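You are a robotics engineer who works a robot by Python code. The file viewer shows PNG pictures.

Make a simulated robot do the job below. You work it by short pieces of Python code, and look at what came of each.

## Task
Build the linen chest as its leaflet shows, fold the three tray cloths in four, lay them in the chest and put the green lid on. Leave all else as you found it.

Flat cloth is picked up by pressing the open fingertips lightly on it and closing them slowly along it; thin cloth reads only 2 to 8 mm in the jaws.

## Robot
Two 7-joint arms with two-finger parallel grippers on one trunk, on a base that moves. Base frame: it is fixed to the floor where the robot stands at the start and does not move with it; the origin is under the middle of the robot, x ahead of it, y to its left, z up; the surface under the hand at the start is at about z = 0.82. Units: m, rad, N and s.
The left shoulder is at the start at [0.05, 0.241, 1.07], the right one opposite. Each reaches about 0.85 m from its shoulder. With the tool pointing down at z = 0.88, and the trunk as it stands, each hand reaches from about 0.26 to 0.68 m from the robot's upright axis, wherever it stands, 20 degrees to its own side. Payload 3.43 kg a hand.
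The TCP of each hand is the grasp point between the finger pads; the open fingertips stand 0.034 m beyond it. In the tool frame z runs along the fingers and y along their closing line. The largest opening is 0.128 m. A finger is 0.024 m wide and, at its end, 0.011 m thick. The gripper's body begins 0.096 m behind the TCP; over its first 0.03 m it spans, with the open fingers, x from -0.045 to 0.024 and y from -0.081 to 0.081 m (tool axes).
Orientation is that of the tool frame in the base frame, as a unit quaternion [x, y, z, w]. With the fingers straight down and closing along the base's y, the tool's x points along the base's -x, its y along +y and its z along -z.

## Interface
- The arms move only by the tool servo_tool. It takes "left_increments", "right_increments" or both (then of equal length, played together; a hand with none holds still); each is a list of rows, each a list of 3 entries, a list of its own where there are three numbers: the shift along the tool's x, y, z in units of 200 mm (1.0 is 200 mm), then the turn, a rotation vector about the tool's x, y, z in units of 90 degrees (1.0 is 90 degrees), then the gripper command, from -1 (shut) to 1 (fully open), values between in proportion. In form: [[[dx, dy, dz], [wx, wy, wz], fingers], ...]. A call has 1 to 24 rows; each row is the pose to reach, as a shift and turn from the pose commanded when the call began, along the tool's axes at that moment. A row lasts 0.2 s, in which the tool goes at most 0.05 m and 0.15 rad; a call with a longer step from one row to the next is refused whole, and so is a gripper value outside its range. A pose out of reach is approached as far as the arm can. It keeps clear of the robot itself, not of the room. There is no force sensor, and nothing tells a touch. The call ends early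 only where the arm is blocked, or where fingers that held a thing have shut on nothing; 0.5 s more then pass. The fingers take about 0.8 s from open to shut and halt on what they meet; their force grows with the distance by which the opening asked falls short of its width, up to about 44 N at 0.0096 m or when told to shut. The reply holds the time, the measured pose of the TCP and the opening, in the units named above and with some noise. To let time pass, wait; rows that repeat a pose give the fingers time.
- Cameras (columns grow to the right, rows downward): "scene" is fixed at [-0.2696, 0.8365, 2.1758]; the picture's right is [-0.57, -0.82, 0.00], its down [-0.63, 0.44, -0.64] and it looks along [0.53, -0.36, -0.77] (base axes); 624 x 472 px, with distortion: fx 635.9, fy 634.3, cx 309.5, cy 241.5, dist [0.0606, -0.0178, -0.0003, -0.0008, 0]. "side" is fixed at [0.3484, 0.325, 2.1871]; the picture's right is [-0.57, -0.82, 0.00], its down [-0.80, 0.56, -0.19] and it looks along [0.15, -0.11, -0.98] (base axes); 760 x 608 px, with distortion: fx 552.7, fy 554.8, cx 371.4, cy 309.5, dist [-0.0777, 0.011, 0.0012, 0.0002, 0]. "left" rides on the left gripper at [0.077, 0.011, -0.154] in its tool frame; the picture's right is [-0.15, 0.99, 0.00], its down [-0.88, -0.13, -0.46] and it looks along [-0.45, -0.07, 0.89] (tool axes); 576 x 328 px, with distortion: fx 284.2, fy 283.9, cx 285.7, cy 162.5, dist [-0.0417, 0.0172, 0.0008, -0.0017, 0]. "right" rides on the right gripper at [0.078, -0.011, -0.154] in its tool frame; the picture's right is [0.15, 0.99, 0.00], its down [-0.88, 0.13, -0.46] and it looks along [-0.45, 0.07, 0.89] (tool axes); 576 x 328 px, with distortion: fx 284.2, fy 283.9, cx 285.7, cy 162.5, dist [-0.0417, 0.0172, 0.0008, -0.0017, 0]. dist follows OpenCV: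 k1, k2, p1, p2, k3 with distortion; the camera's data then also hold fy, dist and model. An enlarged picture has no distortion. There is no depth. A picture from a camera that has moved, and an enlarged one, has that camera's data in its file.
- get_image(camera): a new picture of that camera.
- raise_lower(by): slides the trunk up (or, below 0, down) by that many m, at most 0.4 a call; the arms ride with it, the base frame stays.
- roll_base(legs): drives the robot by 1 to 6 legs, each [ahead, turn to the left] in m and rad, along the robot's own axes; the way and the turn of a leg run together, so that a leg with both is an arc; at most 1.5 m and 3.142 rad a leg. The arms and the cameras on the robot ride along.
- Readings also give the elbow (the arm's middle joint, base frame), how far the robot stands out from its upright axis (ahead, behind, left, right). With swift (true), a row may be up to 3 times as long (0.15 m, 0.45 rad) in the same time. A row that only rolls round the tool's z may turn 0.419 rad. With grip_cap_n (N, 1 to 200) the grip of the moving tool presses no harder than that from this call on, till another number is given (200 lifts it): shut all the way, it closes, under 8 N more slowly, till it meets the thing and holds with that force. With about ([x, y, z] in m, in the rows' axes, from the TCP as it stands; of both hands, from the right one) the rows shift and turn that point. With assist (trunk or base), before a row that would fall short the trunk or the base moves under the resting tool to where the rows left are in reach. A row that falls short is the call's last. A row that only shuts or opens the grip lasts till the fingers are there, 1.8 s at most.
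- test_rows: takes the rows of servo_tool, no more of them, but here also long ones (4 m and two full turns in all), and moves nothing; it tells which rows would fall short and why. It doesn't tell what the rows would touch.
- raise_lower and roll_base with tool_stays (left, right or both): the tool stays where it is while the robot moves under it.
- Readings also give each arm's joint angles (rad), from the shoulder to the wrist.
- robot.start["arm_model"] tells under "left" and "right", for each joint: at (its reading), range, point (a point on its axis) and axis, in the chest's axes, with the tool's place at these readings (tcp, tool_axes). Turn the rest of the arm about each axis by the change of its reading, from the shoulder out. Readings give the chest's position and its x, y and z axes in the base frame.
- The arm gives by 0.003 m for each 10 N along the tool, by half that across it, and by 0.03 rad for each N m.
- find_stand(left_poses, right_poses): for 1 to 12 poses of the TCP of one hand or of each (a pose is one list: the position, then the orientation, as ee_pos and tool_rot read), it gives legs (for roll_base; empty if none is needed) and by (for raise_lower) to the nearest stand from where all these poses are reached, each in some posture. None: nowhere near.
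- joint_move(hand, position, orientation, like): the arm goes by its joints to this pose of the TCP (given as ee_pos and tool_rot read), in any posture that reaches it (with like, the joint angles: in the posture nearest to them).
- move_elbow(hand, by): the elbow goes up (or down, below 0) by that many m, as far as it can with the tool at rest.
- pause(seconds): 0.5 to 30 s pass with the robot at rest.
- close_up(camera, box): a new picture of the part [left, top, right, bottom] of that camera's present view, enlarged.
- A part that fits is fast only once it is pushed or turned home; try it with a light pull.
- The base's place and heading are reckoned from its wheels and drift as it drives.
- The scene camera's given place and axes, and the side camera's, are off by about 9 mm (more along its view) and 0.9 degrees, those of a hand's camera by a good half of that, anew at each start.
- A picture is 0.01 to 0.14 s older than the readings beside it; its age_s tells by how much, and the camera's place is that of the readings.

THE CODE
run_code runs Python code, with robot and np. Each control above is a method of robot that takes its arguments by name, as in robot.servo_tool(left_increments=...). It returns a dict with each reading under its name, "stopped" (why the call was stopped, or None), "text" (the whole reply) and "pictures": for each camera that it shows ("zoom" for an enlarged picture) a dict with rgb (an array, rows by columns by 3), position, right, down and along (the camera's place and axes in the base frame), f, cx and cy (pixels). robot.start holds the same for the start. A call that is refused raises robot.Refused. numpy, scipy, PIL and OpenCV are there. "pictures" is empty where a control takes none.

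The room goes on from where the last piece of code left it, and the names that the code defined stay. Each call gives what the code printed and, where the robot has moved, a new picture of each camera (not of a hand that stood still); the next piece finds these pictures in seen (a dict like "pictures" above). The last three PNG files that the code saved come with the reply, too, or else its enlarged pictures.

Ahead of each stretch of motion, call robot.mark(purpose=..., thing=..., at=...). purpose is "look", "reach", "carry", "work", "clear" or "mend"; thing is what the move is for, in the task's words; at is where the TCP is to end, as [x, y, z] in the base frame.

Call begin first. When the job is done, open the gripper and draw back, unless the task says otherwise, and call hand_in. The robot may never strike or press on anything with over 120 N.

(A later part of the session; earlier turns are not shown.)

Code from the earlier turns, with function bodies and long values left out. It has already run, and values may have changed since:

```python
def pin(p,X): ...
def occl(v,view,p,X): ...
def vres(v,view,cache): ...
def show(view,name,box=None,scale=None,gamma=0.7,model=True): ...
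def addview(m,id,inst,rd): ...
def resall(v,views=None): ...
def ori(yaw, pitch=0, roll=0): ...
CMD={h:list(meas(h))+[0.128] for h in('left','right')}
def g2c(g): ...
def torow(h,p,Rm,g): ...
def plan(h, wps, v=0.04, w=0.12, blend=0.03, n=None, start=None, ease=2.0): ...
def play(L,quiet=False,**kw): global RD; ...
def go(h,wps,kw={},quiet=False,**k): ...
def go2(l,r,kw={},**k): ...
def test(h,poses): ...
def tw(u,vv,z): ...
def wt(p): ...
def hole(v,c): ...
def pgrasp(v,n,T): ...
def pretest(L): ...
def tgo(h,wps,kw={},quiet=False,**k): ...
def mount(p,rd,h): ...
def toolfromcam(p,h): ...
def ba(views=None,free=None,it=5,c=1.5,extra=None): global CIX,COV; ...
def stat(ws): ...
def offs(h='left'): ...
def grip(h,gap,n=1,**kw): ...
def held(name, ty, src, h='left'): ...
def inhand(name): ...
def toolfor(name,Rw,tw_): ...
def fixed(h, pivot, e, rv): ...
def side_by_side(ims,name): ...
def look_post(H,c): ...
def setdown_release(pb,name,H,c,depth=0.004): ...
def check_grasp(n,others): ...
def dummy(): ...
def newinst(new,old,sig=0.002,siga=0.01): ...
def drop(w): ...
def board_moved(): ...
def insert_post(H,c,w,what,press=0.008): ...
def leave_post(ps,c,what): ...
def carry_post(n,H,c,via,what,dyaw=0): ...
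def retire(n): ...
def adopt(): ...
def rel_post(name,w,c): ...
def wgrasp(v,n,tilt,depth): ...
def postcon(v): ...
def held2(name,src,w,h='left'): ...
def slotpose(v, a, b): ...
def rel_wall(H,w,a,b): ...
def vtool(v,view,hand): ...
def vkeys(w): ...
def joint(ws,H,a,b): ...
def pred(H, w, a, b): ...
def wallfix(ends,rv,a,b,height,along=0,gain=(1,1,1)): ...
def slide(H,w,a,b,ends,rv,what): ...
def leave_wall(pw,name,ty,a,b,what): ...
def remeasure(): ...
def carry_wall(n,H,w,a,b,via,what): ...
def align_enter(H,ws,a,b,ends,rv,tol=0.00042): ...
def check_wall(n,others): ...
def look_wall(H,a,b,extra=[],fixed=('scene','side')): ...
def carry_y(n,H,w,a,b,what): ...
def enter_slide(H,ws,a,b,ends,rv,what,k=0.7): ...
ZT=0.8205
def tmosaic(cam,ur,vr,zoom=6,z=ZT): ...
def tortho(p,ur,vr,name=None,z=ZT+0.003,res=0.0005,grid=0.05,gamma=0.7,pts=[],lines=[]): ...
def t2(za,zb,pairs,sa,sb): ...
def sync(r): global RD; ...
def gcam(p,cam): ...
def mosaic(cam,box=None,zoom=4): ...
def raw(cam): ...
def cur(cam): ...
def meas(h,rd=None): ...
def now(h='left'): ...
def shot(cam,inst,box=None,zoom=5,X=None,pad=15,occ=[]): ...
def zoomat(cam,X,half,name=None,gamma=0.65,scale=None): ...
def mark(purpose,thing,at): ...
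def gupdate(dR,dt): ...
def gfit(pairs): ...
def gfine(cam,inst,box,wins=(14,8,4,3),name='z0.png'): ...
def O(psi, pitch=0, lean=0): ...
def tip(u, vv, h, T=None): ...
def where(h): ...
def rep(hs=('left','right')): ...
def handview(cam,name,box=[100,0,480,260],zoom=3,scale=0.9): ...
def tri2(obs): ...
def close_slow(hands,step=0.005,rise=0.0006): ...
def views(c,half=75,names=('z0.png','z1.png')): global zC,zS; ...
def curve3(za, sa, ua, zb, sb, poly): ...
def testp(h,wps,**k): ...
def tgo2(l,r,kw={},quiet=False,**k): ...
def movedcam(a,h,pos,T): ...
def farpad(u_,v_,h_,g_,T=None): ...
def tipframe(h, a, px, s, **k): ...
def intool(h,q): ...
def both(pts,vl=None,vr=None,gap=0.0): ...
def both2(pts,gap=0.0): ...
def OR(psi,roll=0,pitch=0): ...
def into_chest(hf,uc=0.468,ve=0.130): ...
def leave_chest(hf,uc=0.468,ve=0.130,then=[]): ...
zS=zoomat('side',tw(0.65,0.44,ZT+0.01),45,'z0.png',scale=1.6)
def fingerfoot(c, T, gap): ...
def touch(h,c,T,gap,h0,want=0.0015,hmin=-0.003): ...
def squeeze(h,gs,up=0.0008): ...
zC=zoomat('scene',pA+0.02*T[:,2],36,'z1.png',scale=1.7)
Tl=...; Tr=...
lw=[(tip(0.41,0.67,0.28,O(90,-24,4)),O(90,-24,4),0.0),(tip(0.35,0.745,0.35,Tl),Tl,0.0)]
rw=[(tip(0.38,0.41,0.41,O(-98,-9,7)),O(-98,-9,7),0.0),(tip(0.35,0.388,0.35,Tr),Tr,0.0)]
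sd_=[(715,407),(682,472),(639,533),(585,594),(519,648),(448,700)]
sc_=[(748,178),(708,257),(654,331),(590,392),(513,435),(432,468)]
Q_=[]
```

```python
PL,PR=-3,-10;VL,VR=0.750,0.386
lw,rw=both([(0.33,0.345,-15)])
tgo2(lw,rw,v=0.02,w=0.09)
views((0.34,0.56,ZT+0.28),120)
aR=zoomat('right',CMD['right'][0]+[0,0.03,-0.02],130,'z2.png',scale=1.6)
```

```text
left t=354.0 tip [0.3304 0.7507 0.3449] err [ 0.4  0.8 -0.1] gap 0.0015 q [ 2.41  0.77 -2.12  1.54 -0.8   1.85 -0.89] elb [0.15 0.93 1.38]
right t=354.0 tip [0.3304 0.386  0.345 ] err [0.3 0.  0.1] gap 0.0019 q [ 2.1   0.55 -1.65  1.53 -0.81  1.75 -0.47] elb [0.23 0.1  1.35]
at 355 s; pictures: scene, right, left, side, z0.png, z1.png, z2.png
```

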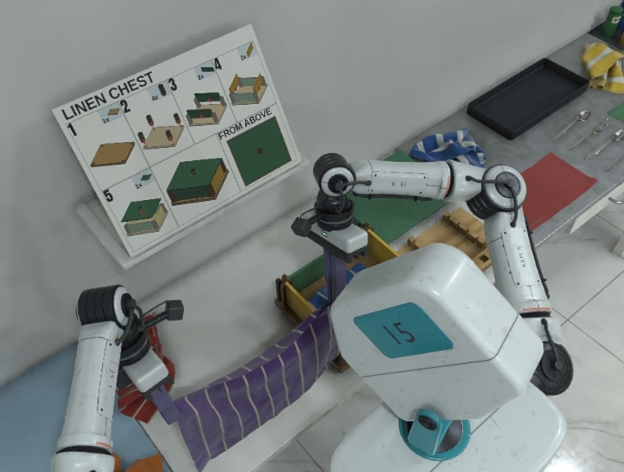

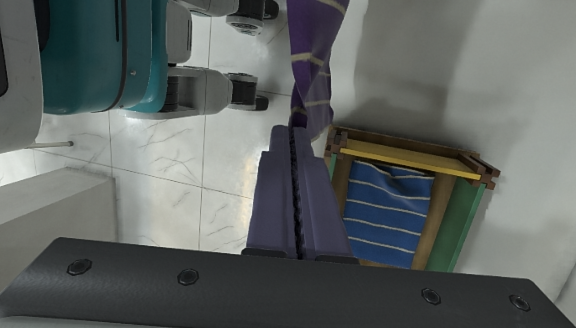

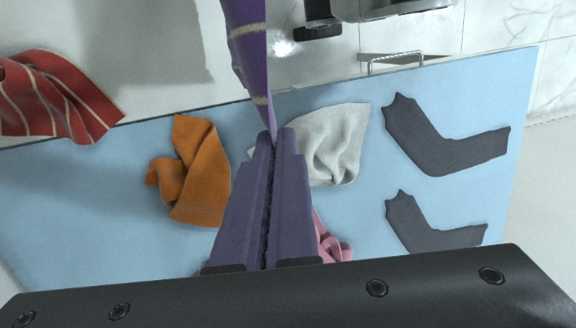

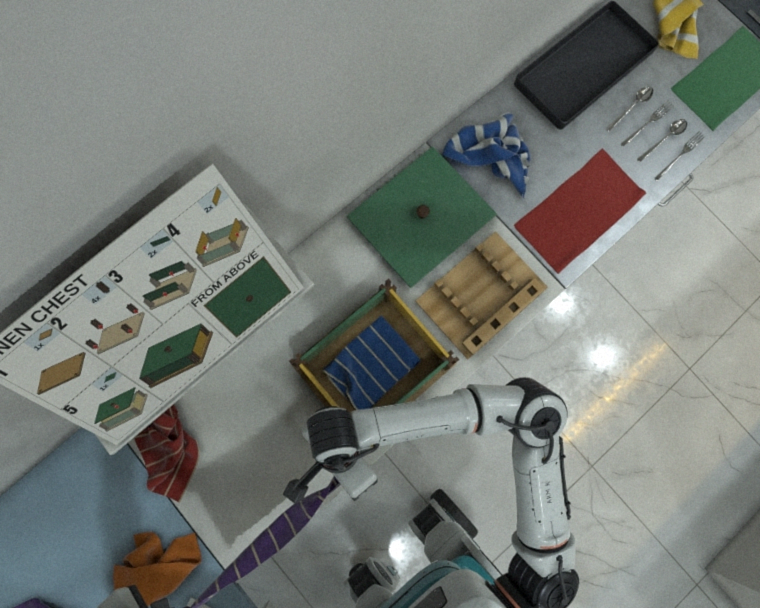

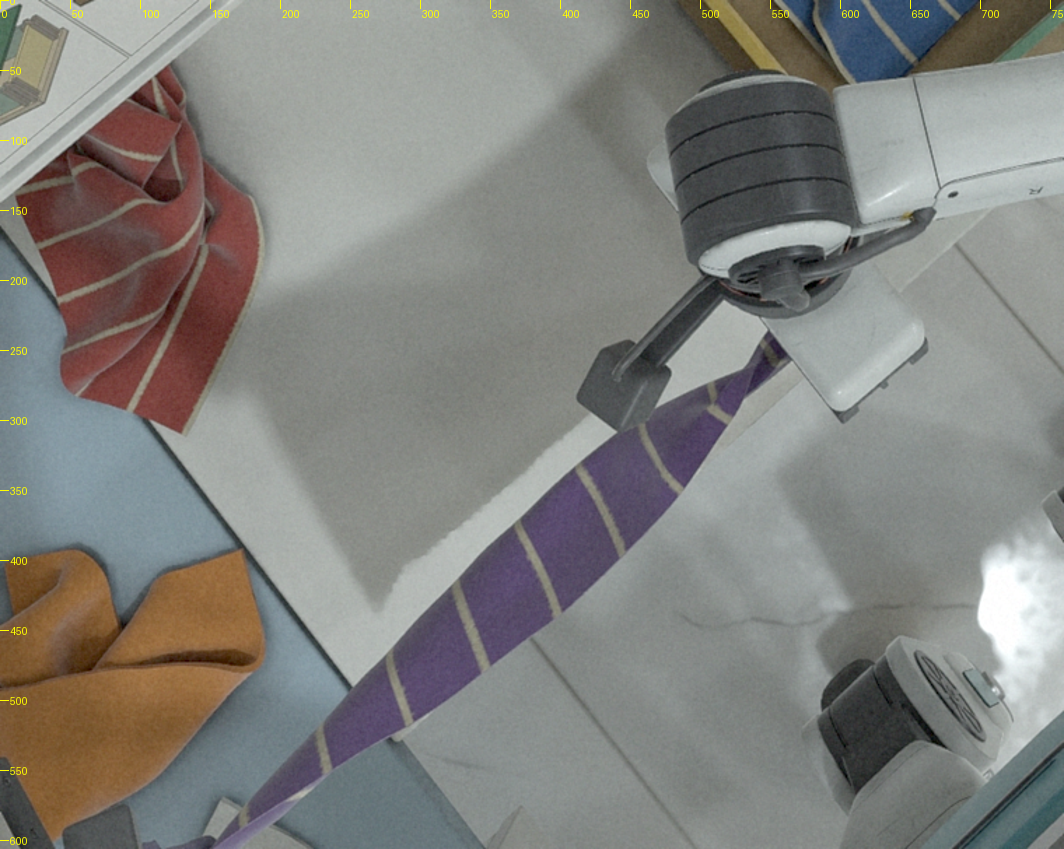

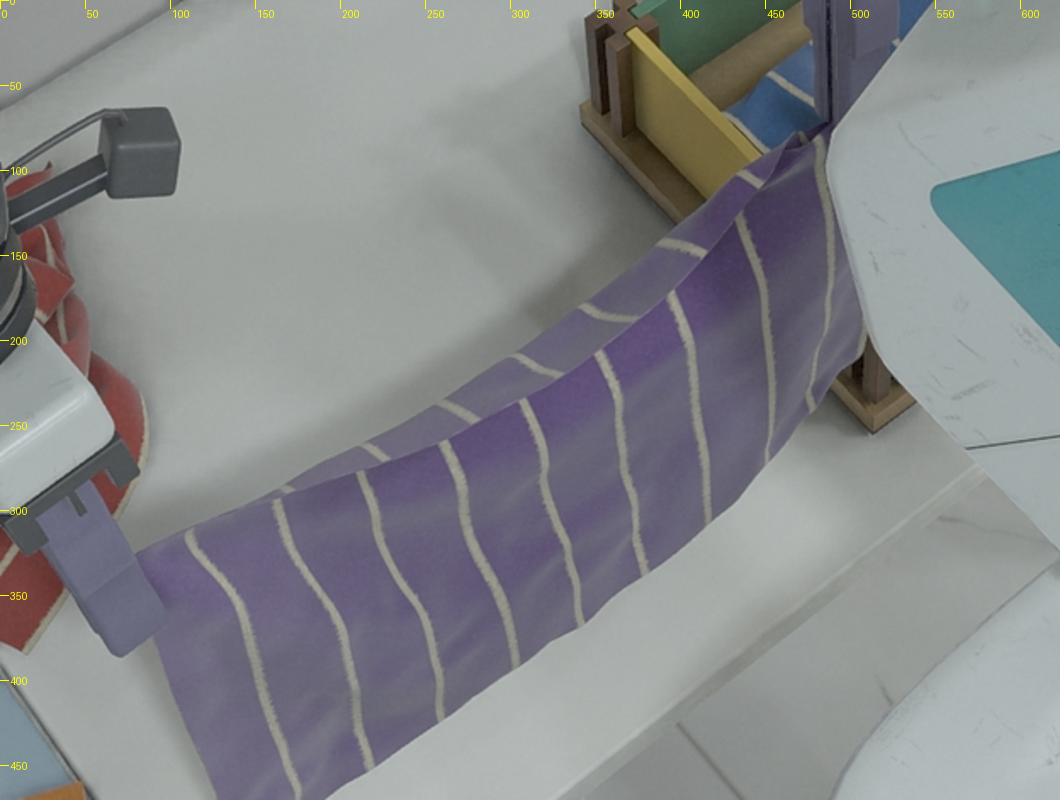

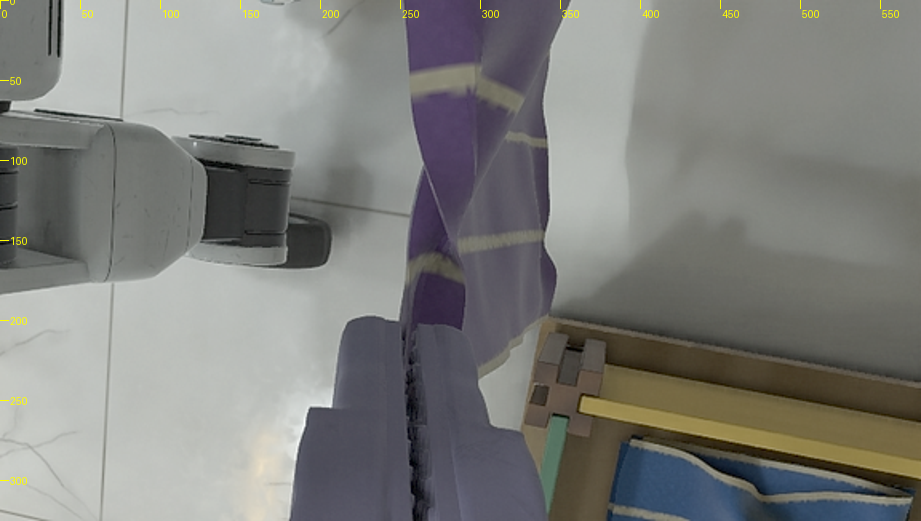

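```python
sd_=[(730,418),(682,490),(622,553),(558,616),(486,670),(409,723),(327,770),(243,820)]
sc_=[(762,186),(703,255),(637,320),(560,376),(478,421),(388,459),(292,489),(190,530)]
Q_=[]
for a_,b_ in zip(sd_,sc_):
    q,e=tri2([(zS,a_,1.4),(zC,b_,1.7)]);Q_.append(q);print(q,e)
print(np.linalg.norm(np.diff(Q_,axis=0),axis=1),np.linalg.norm(Q_[0]-Q_[-1]))
aL=zoomat('left',CMD['left'][0]+[0,-0.03,-0.02],130,'z2.png',scale=1.6)
```

```text
[0.3265 0.4413 0.3472] [0.0002, 0.0002]
[0.3169 0.4804 0.3444] [0.001, 0.001]
[0.3128 0.5199 0.3404] [0.0001, 0.0001]
[0.3114 0.5603 0.342 ] [0.0005, 0.0005]
[0.3149 0.5991 0.3455] [0.0001, 0.0001]
[0.3208 0.6379 0.3523] [0.0001, 0.0001]
[0.3302 0.6756 0.3602] [0.0001, 0.0001]
[0.3388 0.7158 0.3638] [0.0001, 0.0001]
[0.0403 0.04   0.0404 0.0391 0.0399 0.0396 0.0412] 0.2752693276105527
at 355 s; pictures: z2.png
```

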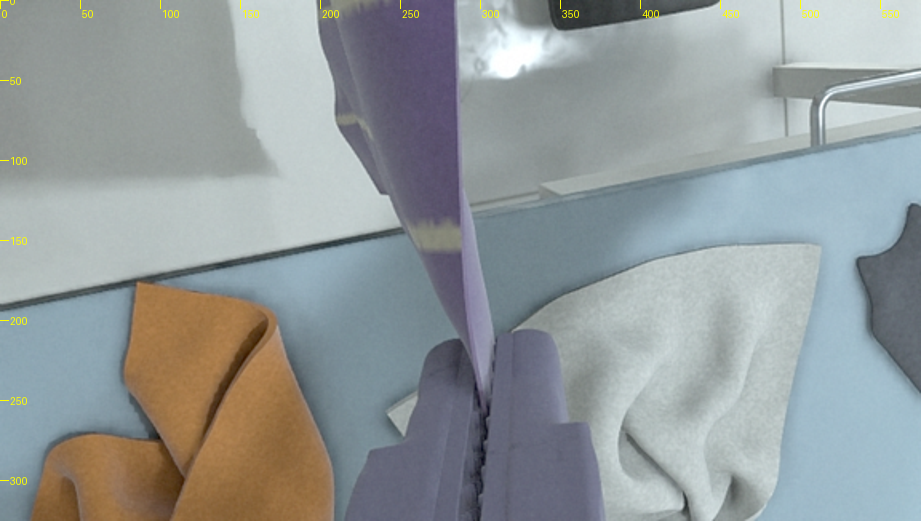

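```python
PL,PR=-8,-8;VL,VR=0.7505,0.385
def both3(pts,dur=0.0):
    return both2([((q[0],VL),(q[0]-dur*q[3],VR),q[1],q[2]) for q in pts])
lw,rw=both3([(0.245,0.32,-15,0),(0.245,0.13,-15,0),(0.32,0.075,-20,0.5),(0.47,0.045,-15,1)],0.014)
mark('work','purple tray cloth',lw[-1][0])
tgo2(lw,rw,v=0.03,w=0.11,blend=0.05)
Cs=tmosaic('side',(0.25,0.56),(0.32,0.82));Cc=tmosaic('scene',(0.25,0.56),(0.32,0.82))
tortho(Cs,(0.25,0.56),(0.32,0.82),'z0.png');tortho(Cc,(0.25,0.56),(0.32,0.82),'z1.png');
```

```text
left t=359.0 tip [0.4696 0.7504 0.0446] err [-0.3  0.  -0.4] gap 0.0015 q [ 1.61  0.52 -2.05  0.92 -1.03  1.44 -1.27] elb [0.26 0.86 1.22]
right t=359.0 tip [0.4578 0.3854 0.0452] err [1.7 0.5 0.3] gap 0.0019 q [ 1.54  0.29 -1.86  1.01 -1.16  1.42 -0.9 ] elb [0.29 0.17 1.2 ]
at 360 s; pictures: scene, right, left, side, z0.png, z1.png
```

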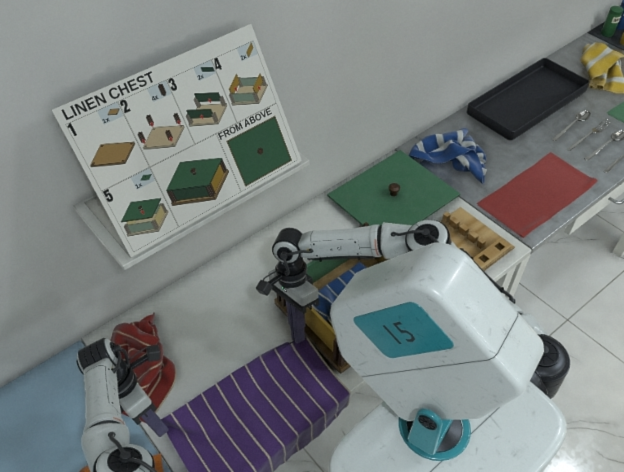

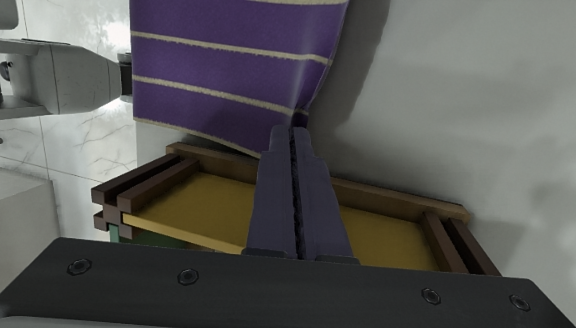

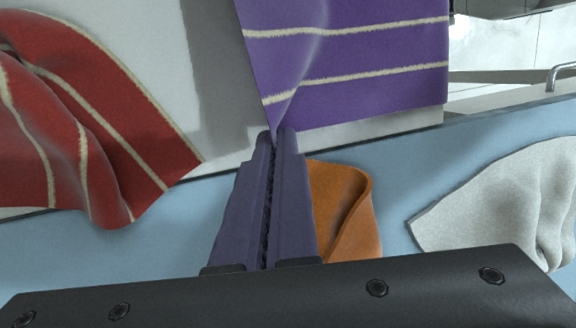

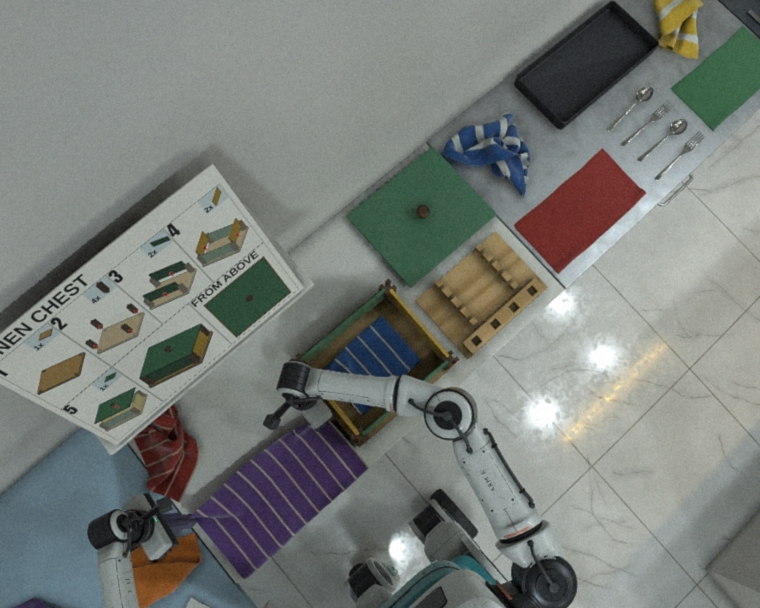

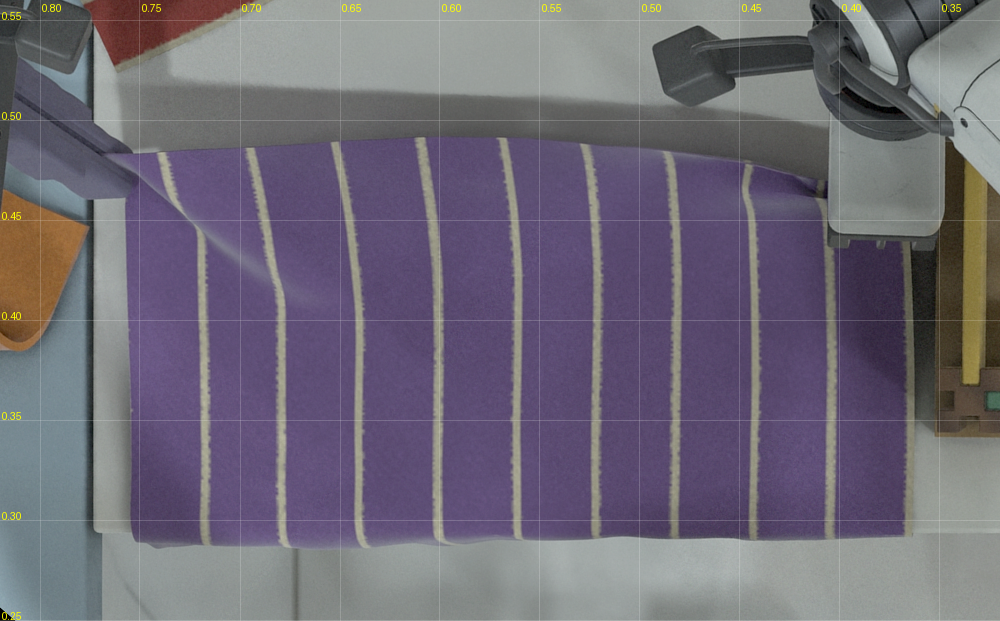

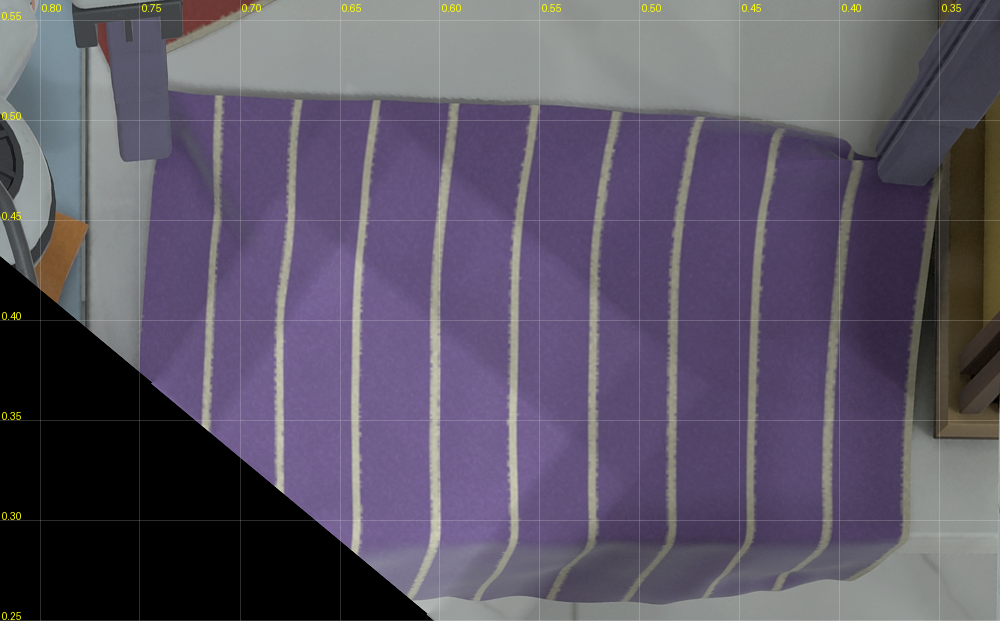

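```python
PL,PR=0,-5;VL,VR=0.749,0.388
lw,rw=both3([(0.52,0.055,-3,1),(0.57,0.072,10,1)],0.016)
tgo2(lw,rw,v=0.025,w=0.1,blend=0.03)
Cs=tmosaic('side',(0.27,0.62),(0.32,0.82));Cc=tmosaic('scene',(0.27,0.62),(0.32,0.82))
tortho(Cs,(0.27,0.62),(0.32,0.82),'z0.png',z=ZT+0.001);tortho(Cc,(0.27,0.62),(0.32,0.82),'z1.png',z=ZT+0.001);
```

```text
left t=362.0 tip [0.5701 0.7494 0.0714] err [ 0.1  0.4 -0.6] gap 0.0015 q [ 1.74  0.52 -2.13  1.11 -1.3   1.07 -1.05] elb [0.26 0.86 1.25]
right t=362.0 tip [0.5559 0.3883 0.0732] err [1.7 0.1 1.1] gap 0.0019 q [ 1.66  0.3  -1.95  1.15 -1.41  1.1  -0.75] elb [0.29 0.17 1.24]
at 362 s; pictures: scene, right, left, side, z0.png, z1.png
```

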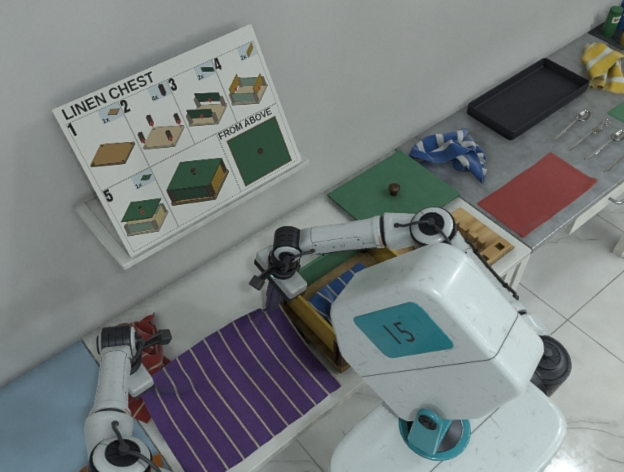

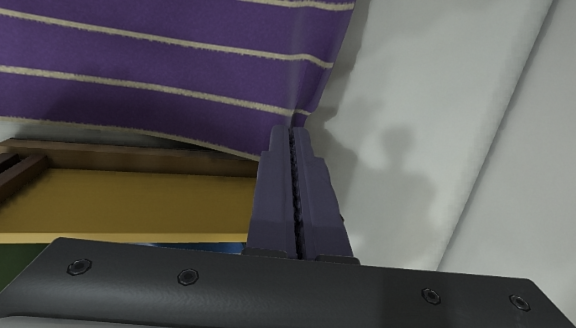

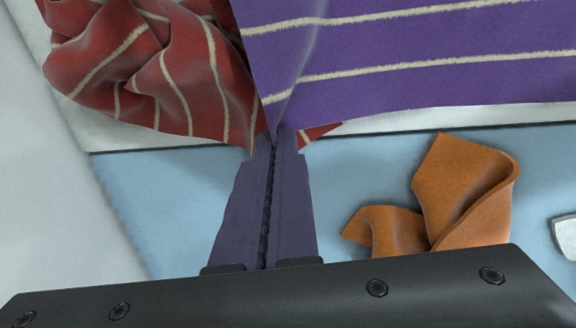

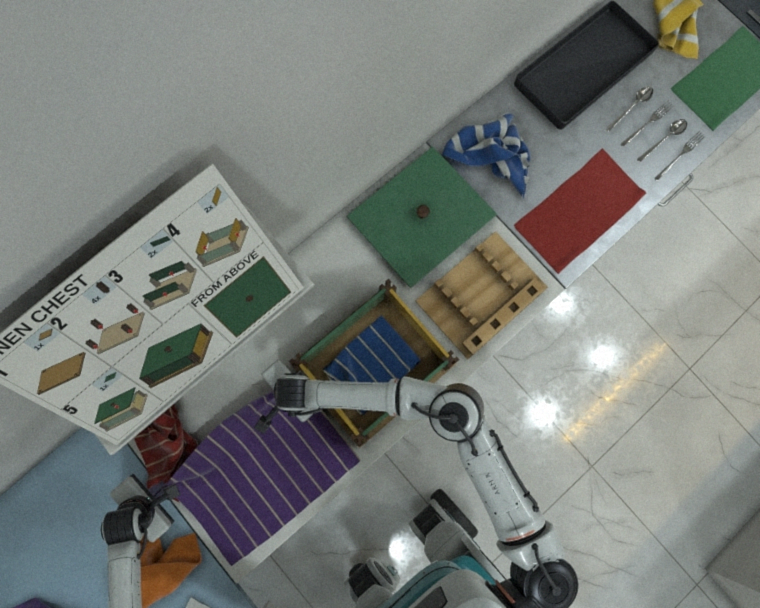

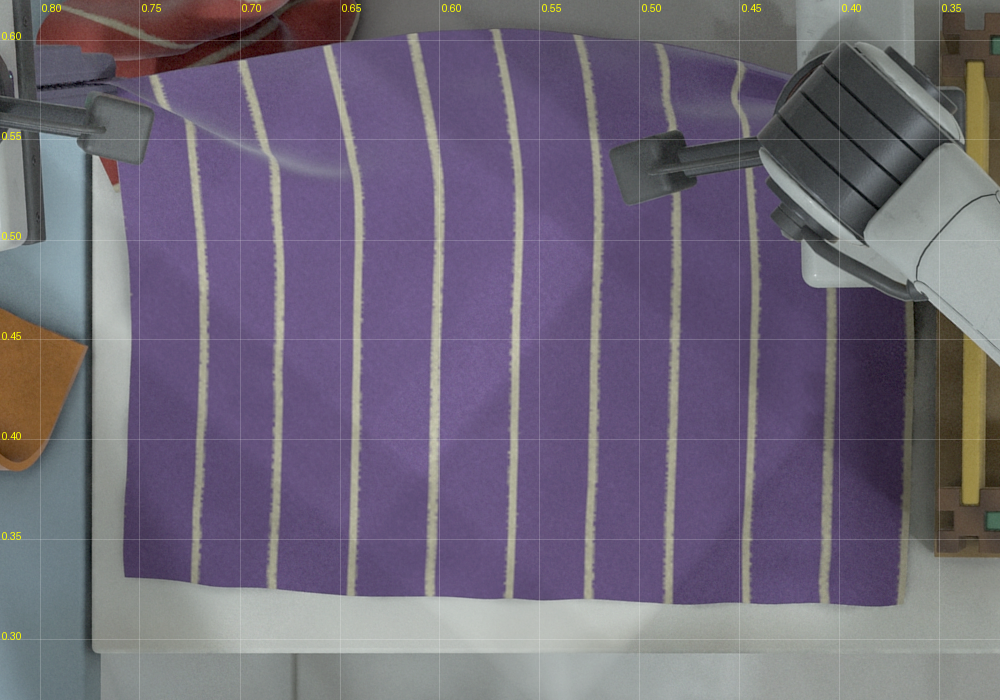

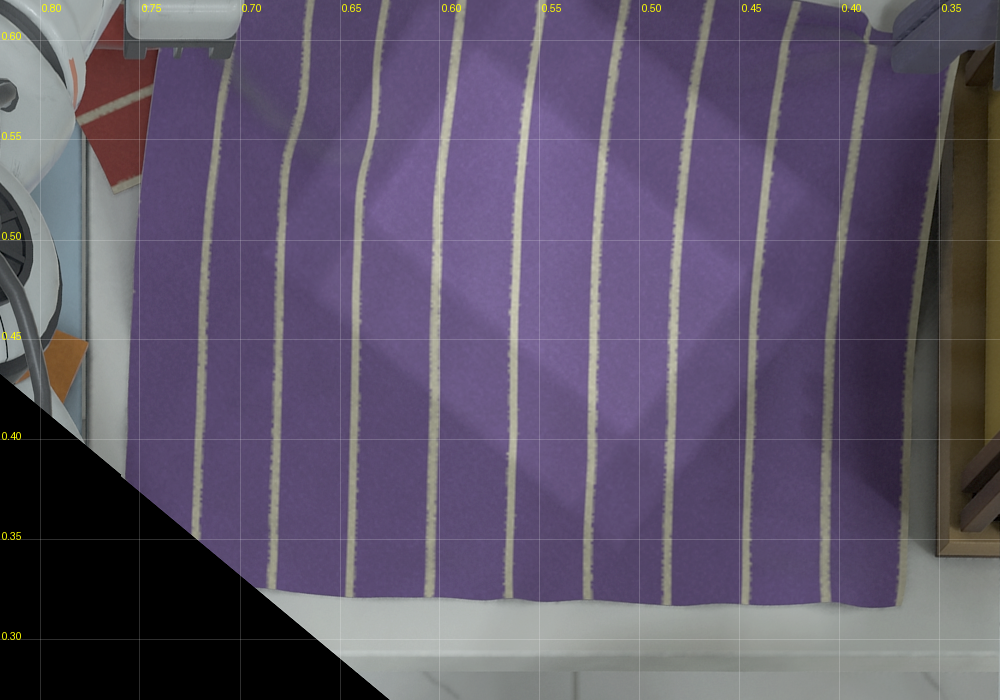

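```python
PL,PR=-2,-5
lw,rw=both2([((0.495,0.749),(0.482,0.387),0.10,18),((0.415,0.749),(0.403,0.386),0.065,32),((0.353,0.749),(0.341,0.386),0.018,40,0.6)])
mark('work','purple tray cloth',lw[-1][0])
tgo2(lw,rw,v=0.025,w=0.11,blend=0.04)
Cs=tmosaic('side',(0.27,0.55),(0.32,0.82));Cc=tmosaic('scene',(0.27,0.55),(0.32,0.82))
tortho(Cs,(0.27,0.55),(0.32,0.82),'z0.png',z=ZT+0.004);tortho(Cc,(0.27,0.55),(0.32,0.82),'z1.png',z=ZT+0.004)
aR=zoomat('right',CMD['right'][0]+[0.02,0.03,-0.02],130,'z2.png',scale=1.6)
```

```text
PRETEST left hand would fall short: row 15 (row 15: joint 5 at its end (1 is at the shoulder); short by 0.005 m and 0.017 rad; another posture of the arm reaches the last pose; with assist the robot looks for a place from which the rows are in reach)
Traceback (most recent call last):
  File "code140", line 4, in <module>
    tgo2(lw,rw,v=0.025,w=0.11,blend=0.04)
    ~~~~^^^^^^^^^^^^^^^^^^^^^^^^^^^^^^^^^
  File "code81", line 5, in tgo2
    if not pretest(L): raise RuntimeError('not in reach')
                       ^^^^^^^^^^^^^^^^^^^^^^^^^^^^^^^^^^
RuntimeError: not in reach
at 362 s; pictures: scene, side
```

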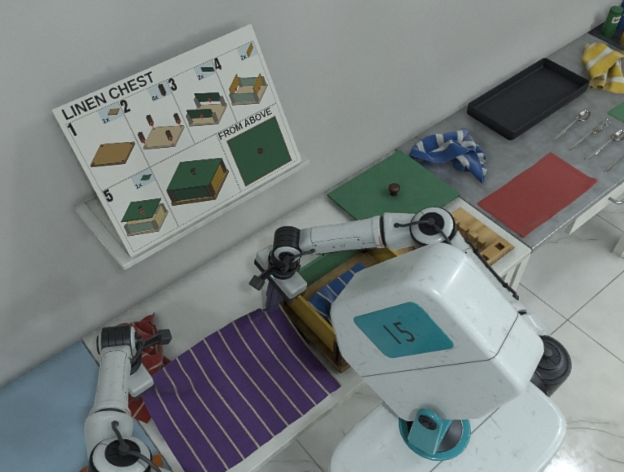

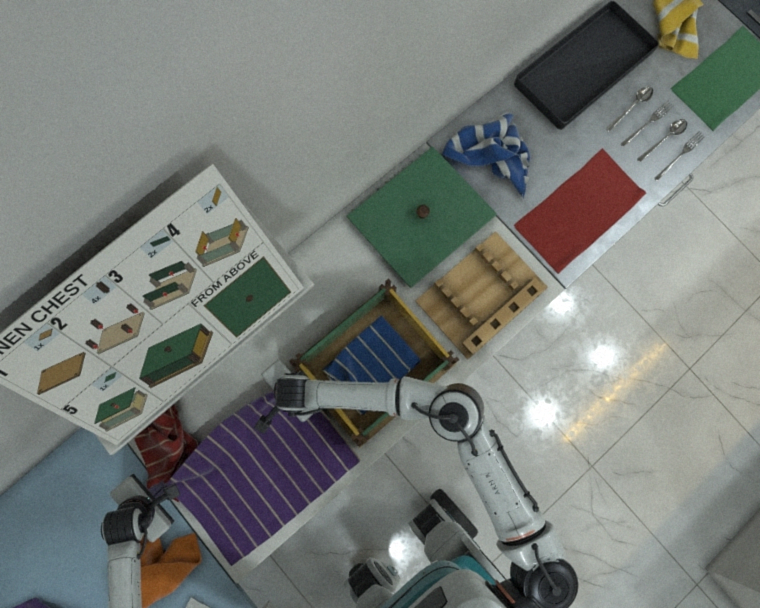

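```python
lw,rw=both2([((0.495,0.749),(0.482,0.387),0.10,16),((0.415,0.749),(0.403,0.386),0.065,26),((0.352,0.749),(0.340,0.386),0.017,32,0.6)])
tgo2(lw,rw,v=0.025,w=0.11,blend=0.04)
Cs=tmosaic('side',(0.27,0.55),(0.32,0.82));Cc=tmosaic('scene',(0.27,0.55),(0.32,0.82))
tortho(Cs,(0.27,0.55),(0.32,0.82),'z0.png',z=ZT+0.004);tortho(Cc,(0.27,0.55),(0.32,0.82),'z1.png',z=ZT+0.004)
aR=zoomat('right',CMD['right'][0]+[0.02,0.03,-0.02],130,'z2.png',scale=1.6)
```

```text
left t=365.6 tip [0.3519 0.7493 0.0169] err [-0.   0.4 -0.1] gap 0.0015 q [ 1.47  1.23 -2.1   2.36 -2.68  1.02 -0.05] elb [0.1  1.01 1.19]
right t=365.6 tip [0.3409 0.3862 0.0175] err [0.9 0.2 0.6] gap 0.0019 q [ 1.62  0.49 -2.25  2.31 -2.6   1.25  0.57] elb [0.27 0.11 1.22]
at 366 s; pictures: scene, right, left, side, z0.png, z1.png, z2.png
```

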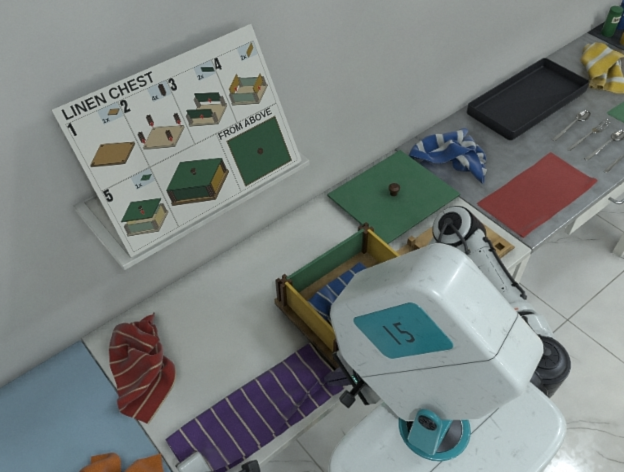

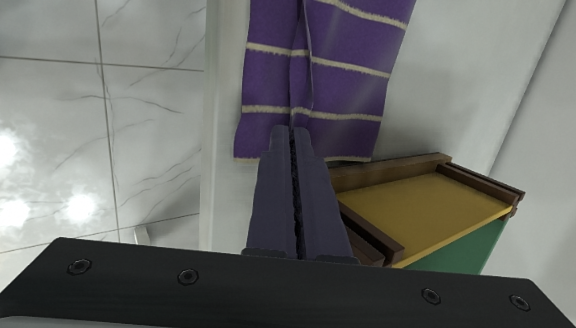

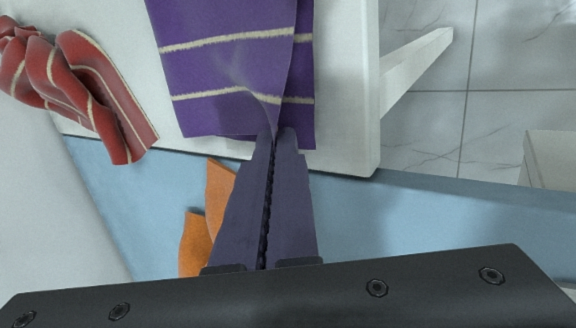

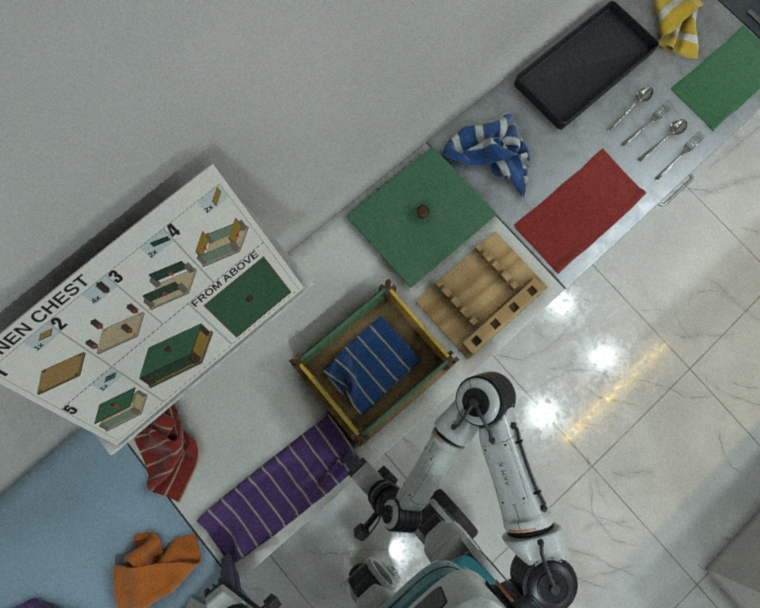

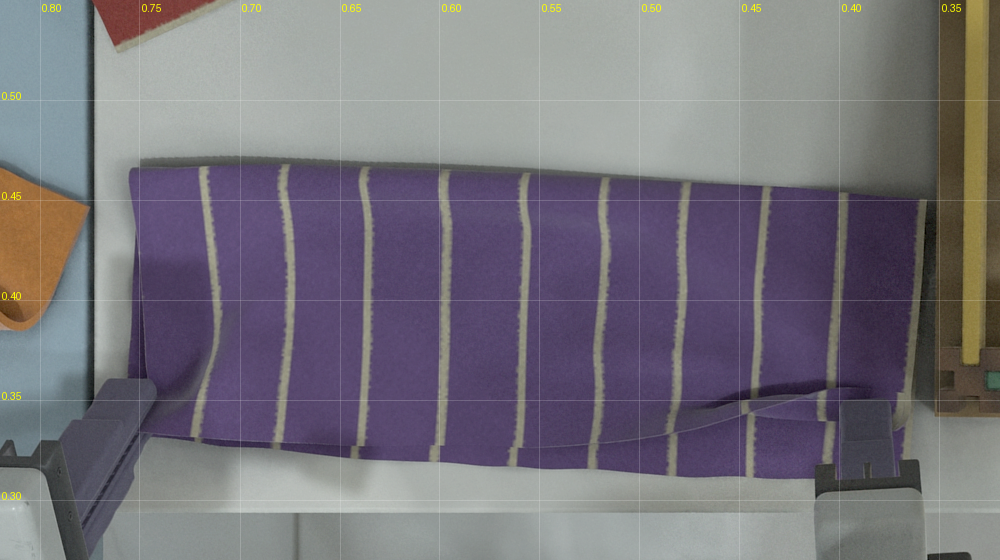

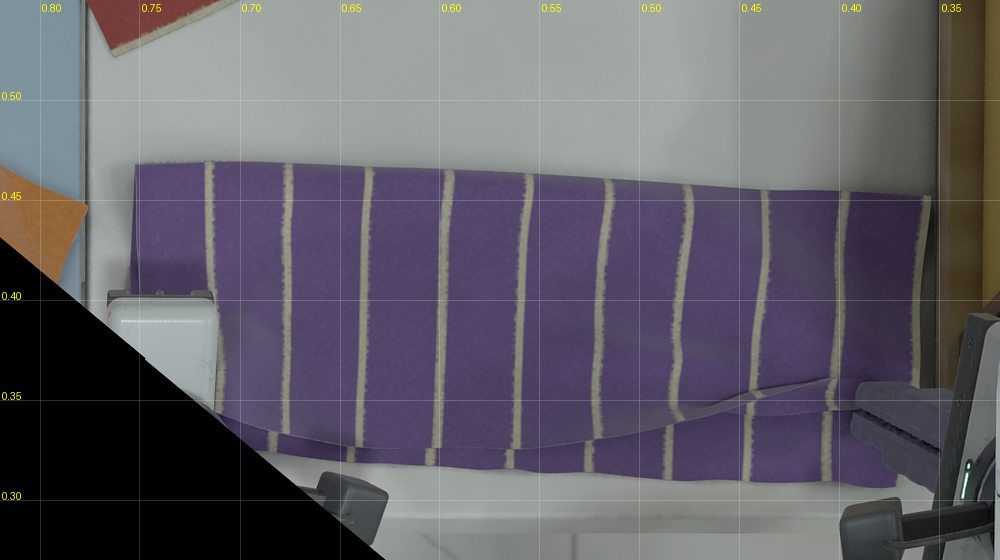

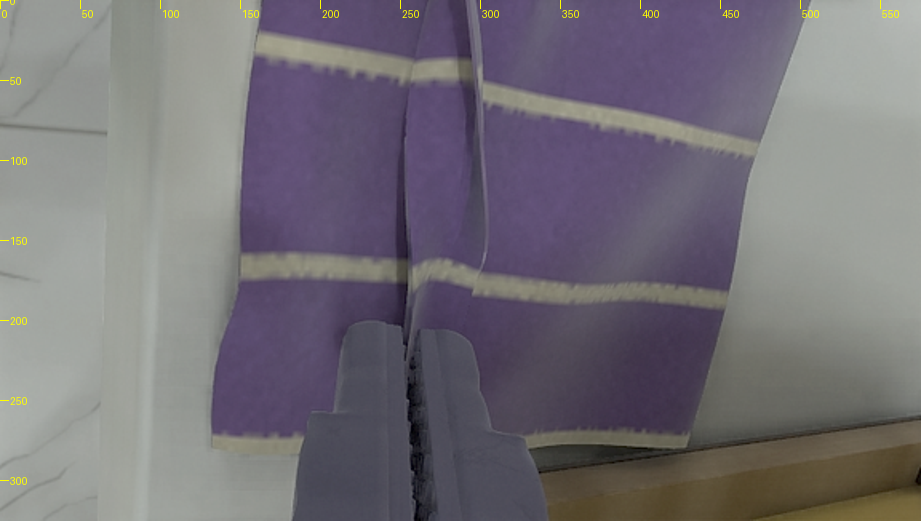

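```python
Tl=O(90,PL,32);Tr=O(-90,PR,32)
tgo2([(tip(0.350,0.750,0.016,Tl),Tl,0.0,0.4)],[(tip(0.336,0.385,0.016,Tr),Tr,0.0,0.4)],v=0.025,quiet=True)
mark('clear','purple tray cloth',tip(0.30,0.76,0.12,O(90,0,10)))
play({h:[(CMD[h][0]+[0,0,0.005],CMD[h][1],0.024)]*2 for h in('left','right')},quiet=True)
Tl2=O(90,0,24);Tr2=O(-90,0,24)
lw2=[(tip(0.315,0.752,0.04,Tl2),Tl2,0.024,0.4),(tip(0.30,0.765,0.12,O(90,0,10)),O(90,0,10),0.03)]
rw2=[(tip(0.285,0.388,0.022,Tr2),Tr2,0.024,0.4),(tip(0.28,0.40,0.10,O(-80,0,12)),O(-80,0,12),0.03)]
tgo2(lw2,rw2,v=0.035,w=0.13,blend=0.02)
Cs=tmosaic('side',(0.27,0.55),(0.32,0.82));Cc=tmosaic('scene',(0.27,0.55),(0.32,0.82))
tortho(Cs,(0.27,0.55),(0.32,0.82),'z0.png',z=ZT+0.004);tortho(Cc,(0.27,0.55),(0.32,0.82),'z1.png',z=ZT+0.004);
```

```text
left t=369.5 tip [0.2998 0.7654 0.1209] err [-0.3  0.5  0.9] gap 0.0296 q [ 1.83  1.28 -1.89  2.37 -1.72  1.38 -0.49] elb [0.09 1.02 1.24]
right t=369.5 tip [0.2812 0.3998 0.1002] err [ 1.1 -0.3  0.1] gap 0.0298 q [ 1.86  0.47 -1.96  2.31 -1.76  1.26  0.12] elb [0.27 0.12 1.29]
at 369 s; pictures: scene, right, left, side, z0.png, z1.png
```

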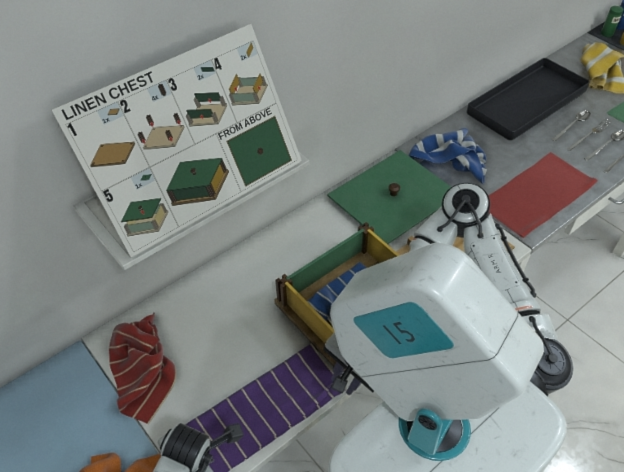

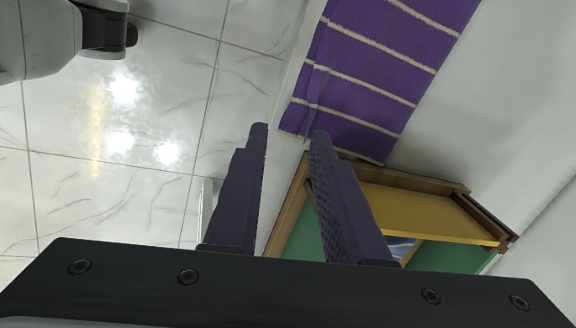

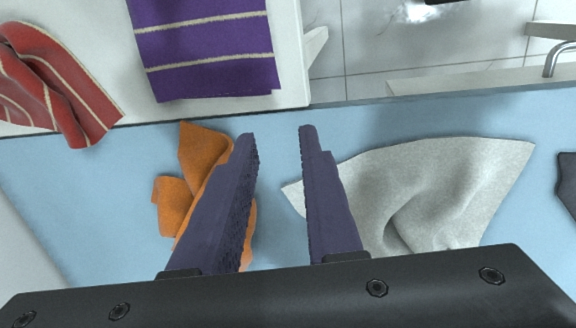

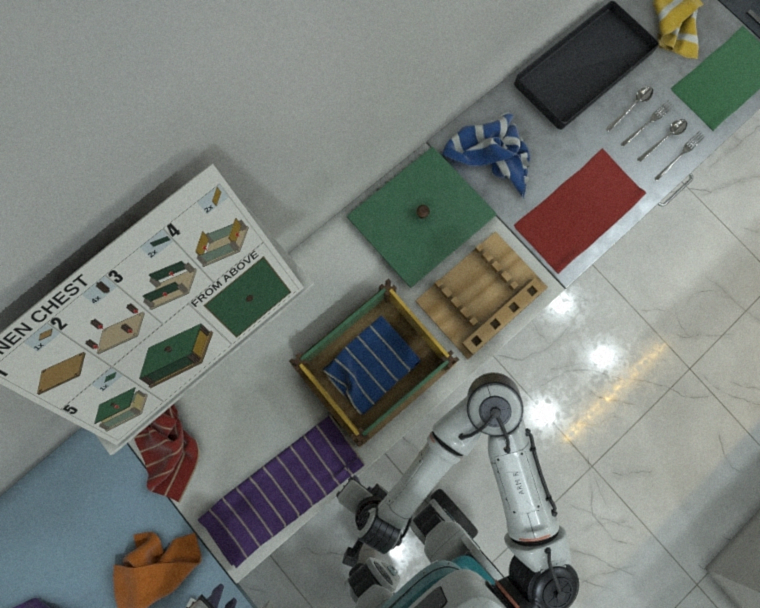

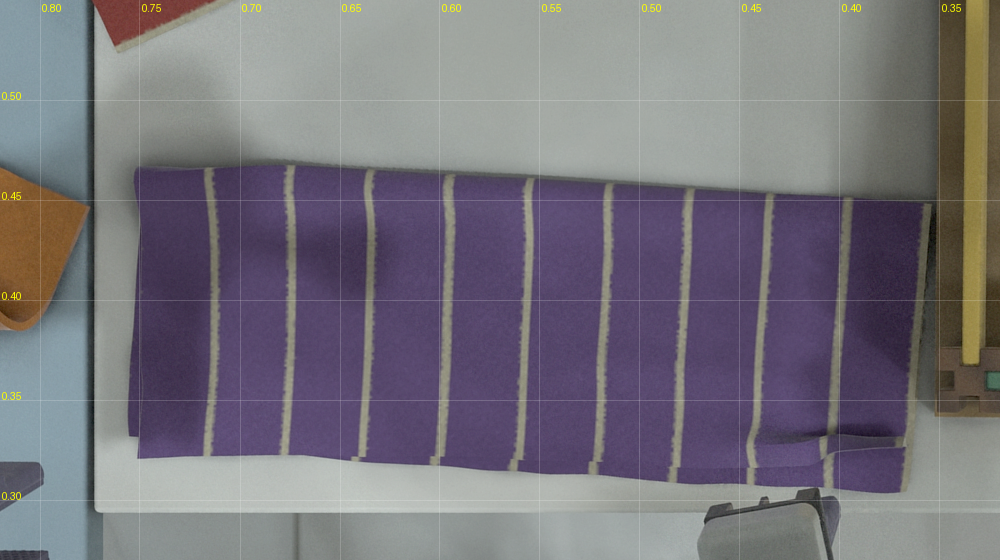

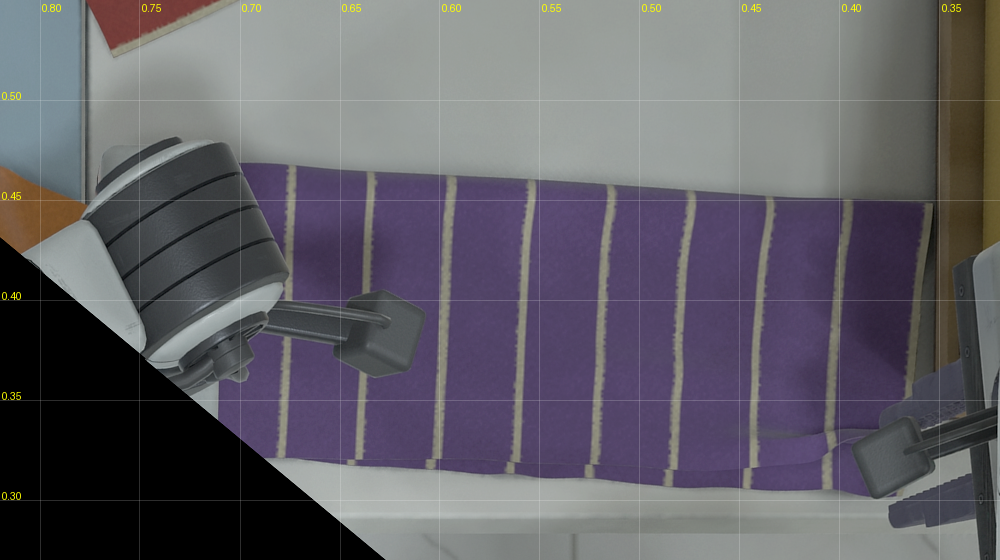

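```python
zS=zoomat('side',tw(0.33,0.40,ZT),26,'z0.png',scale=1.5)
aR=zoomat('right',tw(0.33,0.40,ZT),60,'z2.png',scale=1.9)
```

```text
at 369 s; pictures: z0.png, z2.png
```

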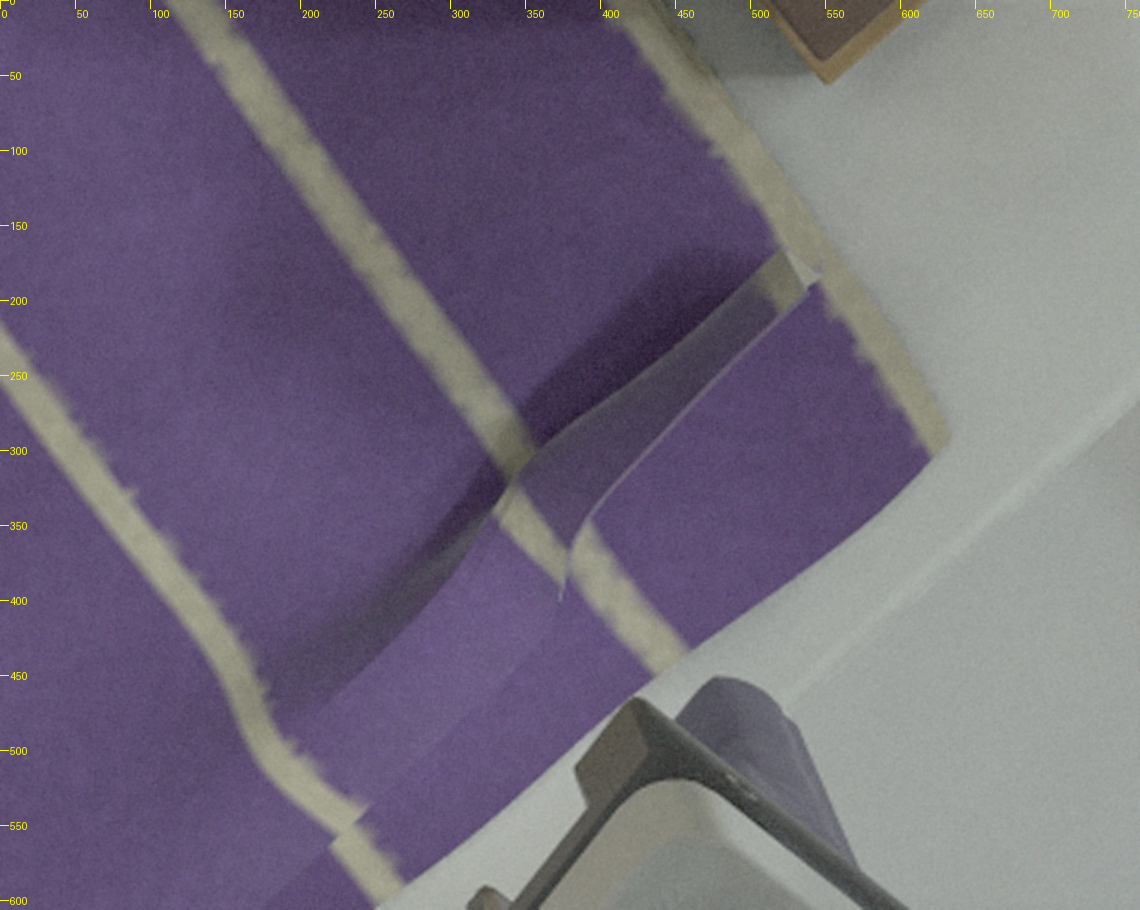

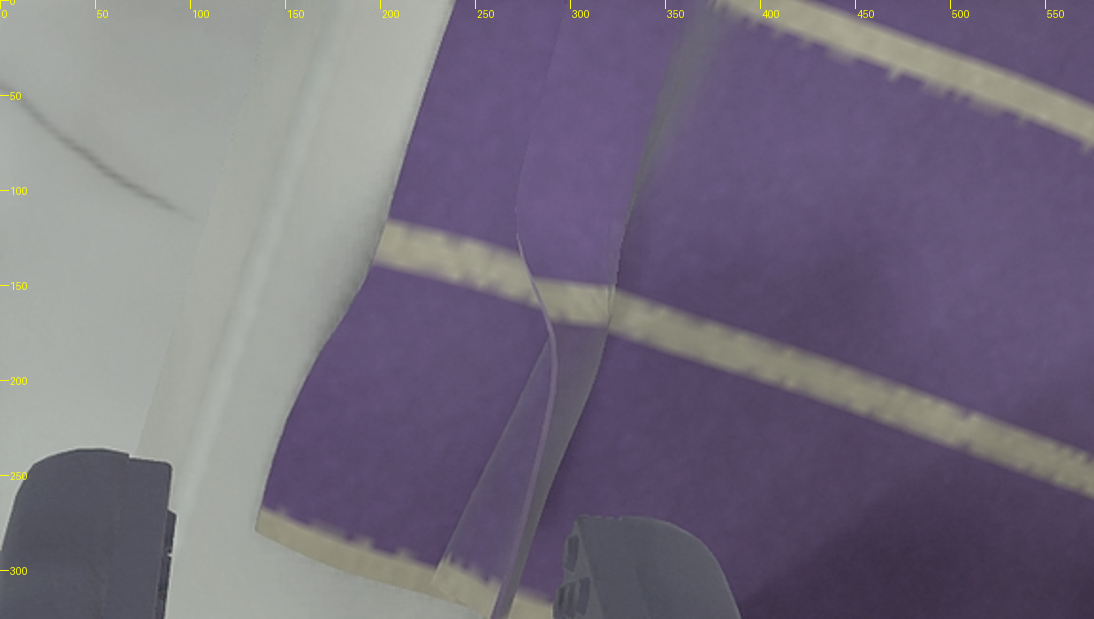

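```python
Tq=O(-2.7,0,0);pm=(0.386,0.5575)
mark('reach','purple tray cloth, middle of the strip',tip(*pm,0.0,Tq))
Tl=O(90,0,5)
tgo2([(tip(0.32,0.80,0.2,Tl),Tl,0.04)],[(tip(0.33,0.48,0.11,O(-45,0,6)),O(-45,0,6),0.05),(tip(*pm,0.05,Tq),Tq,0.066),(tip(*pm,0.012,Tq),Tq,0.066,0.6)],v=0.035,w=0.13,blend=0.03,quiet=True)
hc=touch('right',pm,Tq,0.066,-0.0006)
mark('work','purple tray cloth',CMD['right'][0])
squeeze('right',[0.062,0.058,0.054,0.049,0.044,0.039])
zC=zoomat('scene',tw(0.38,0.558,ZT+0.01),45,'z1.png',scale=1.5)
```

```text
-0.0006 [0.7  0.46 1.68]
right t=376.0 tip [0.3873 0.5583 0.001 ] err [1.1 0.8 1.3] gap 0.0391 q [ 1.51 -0.08 -1.91  1.23 -1.52  1.24 -1.77] elb [0.3  0.29 1.19]
at 376 s; pictures: scene, right, left, side, z1.png
```

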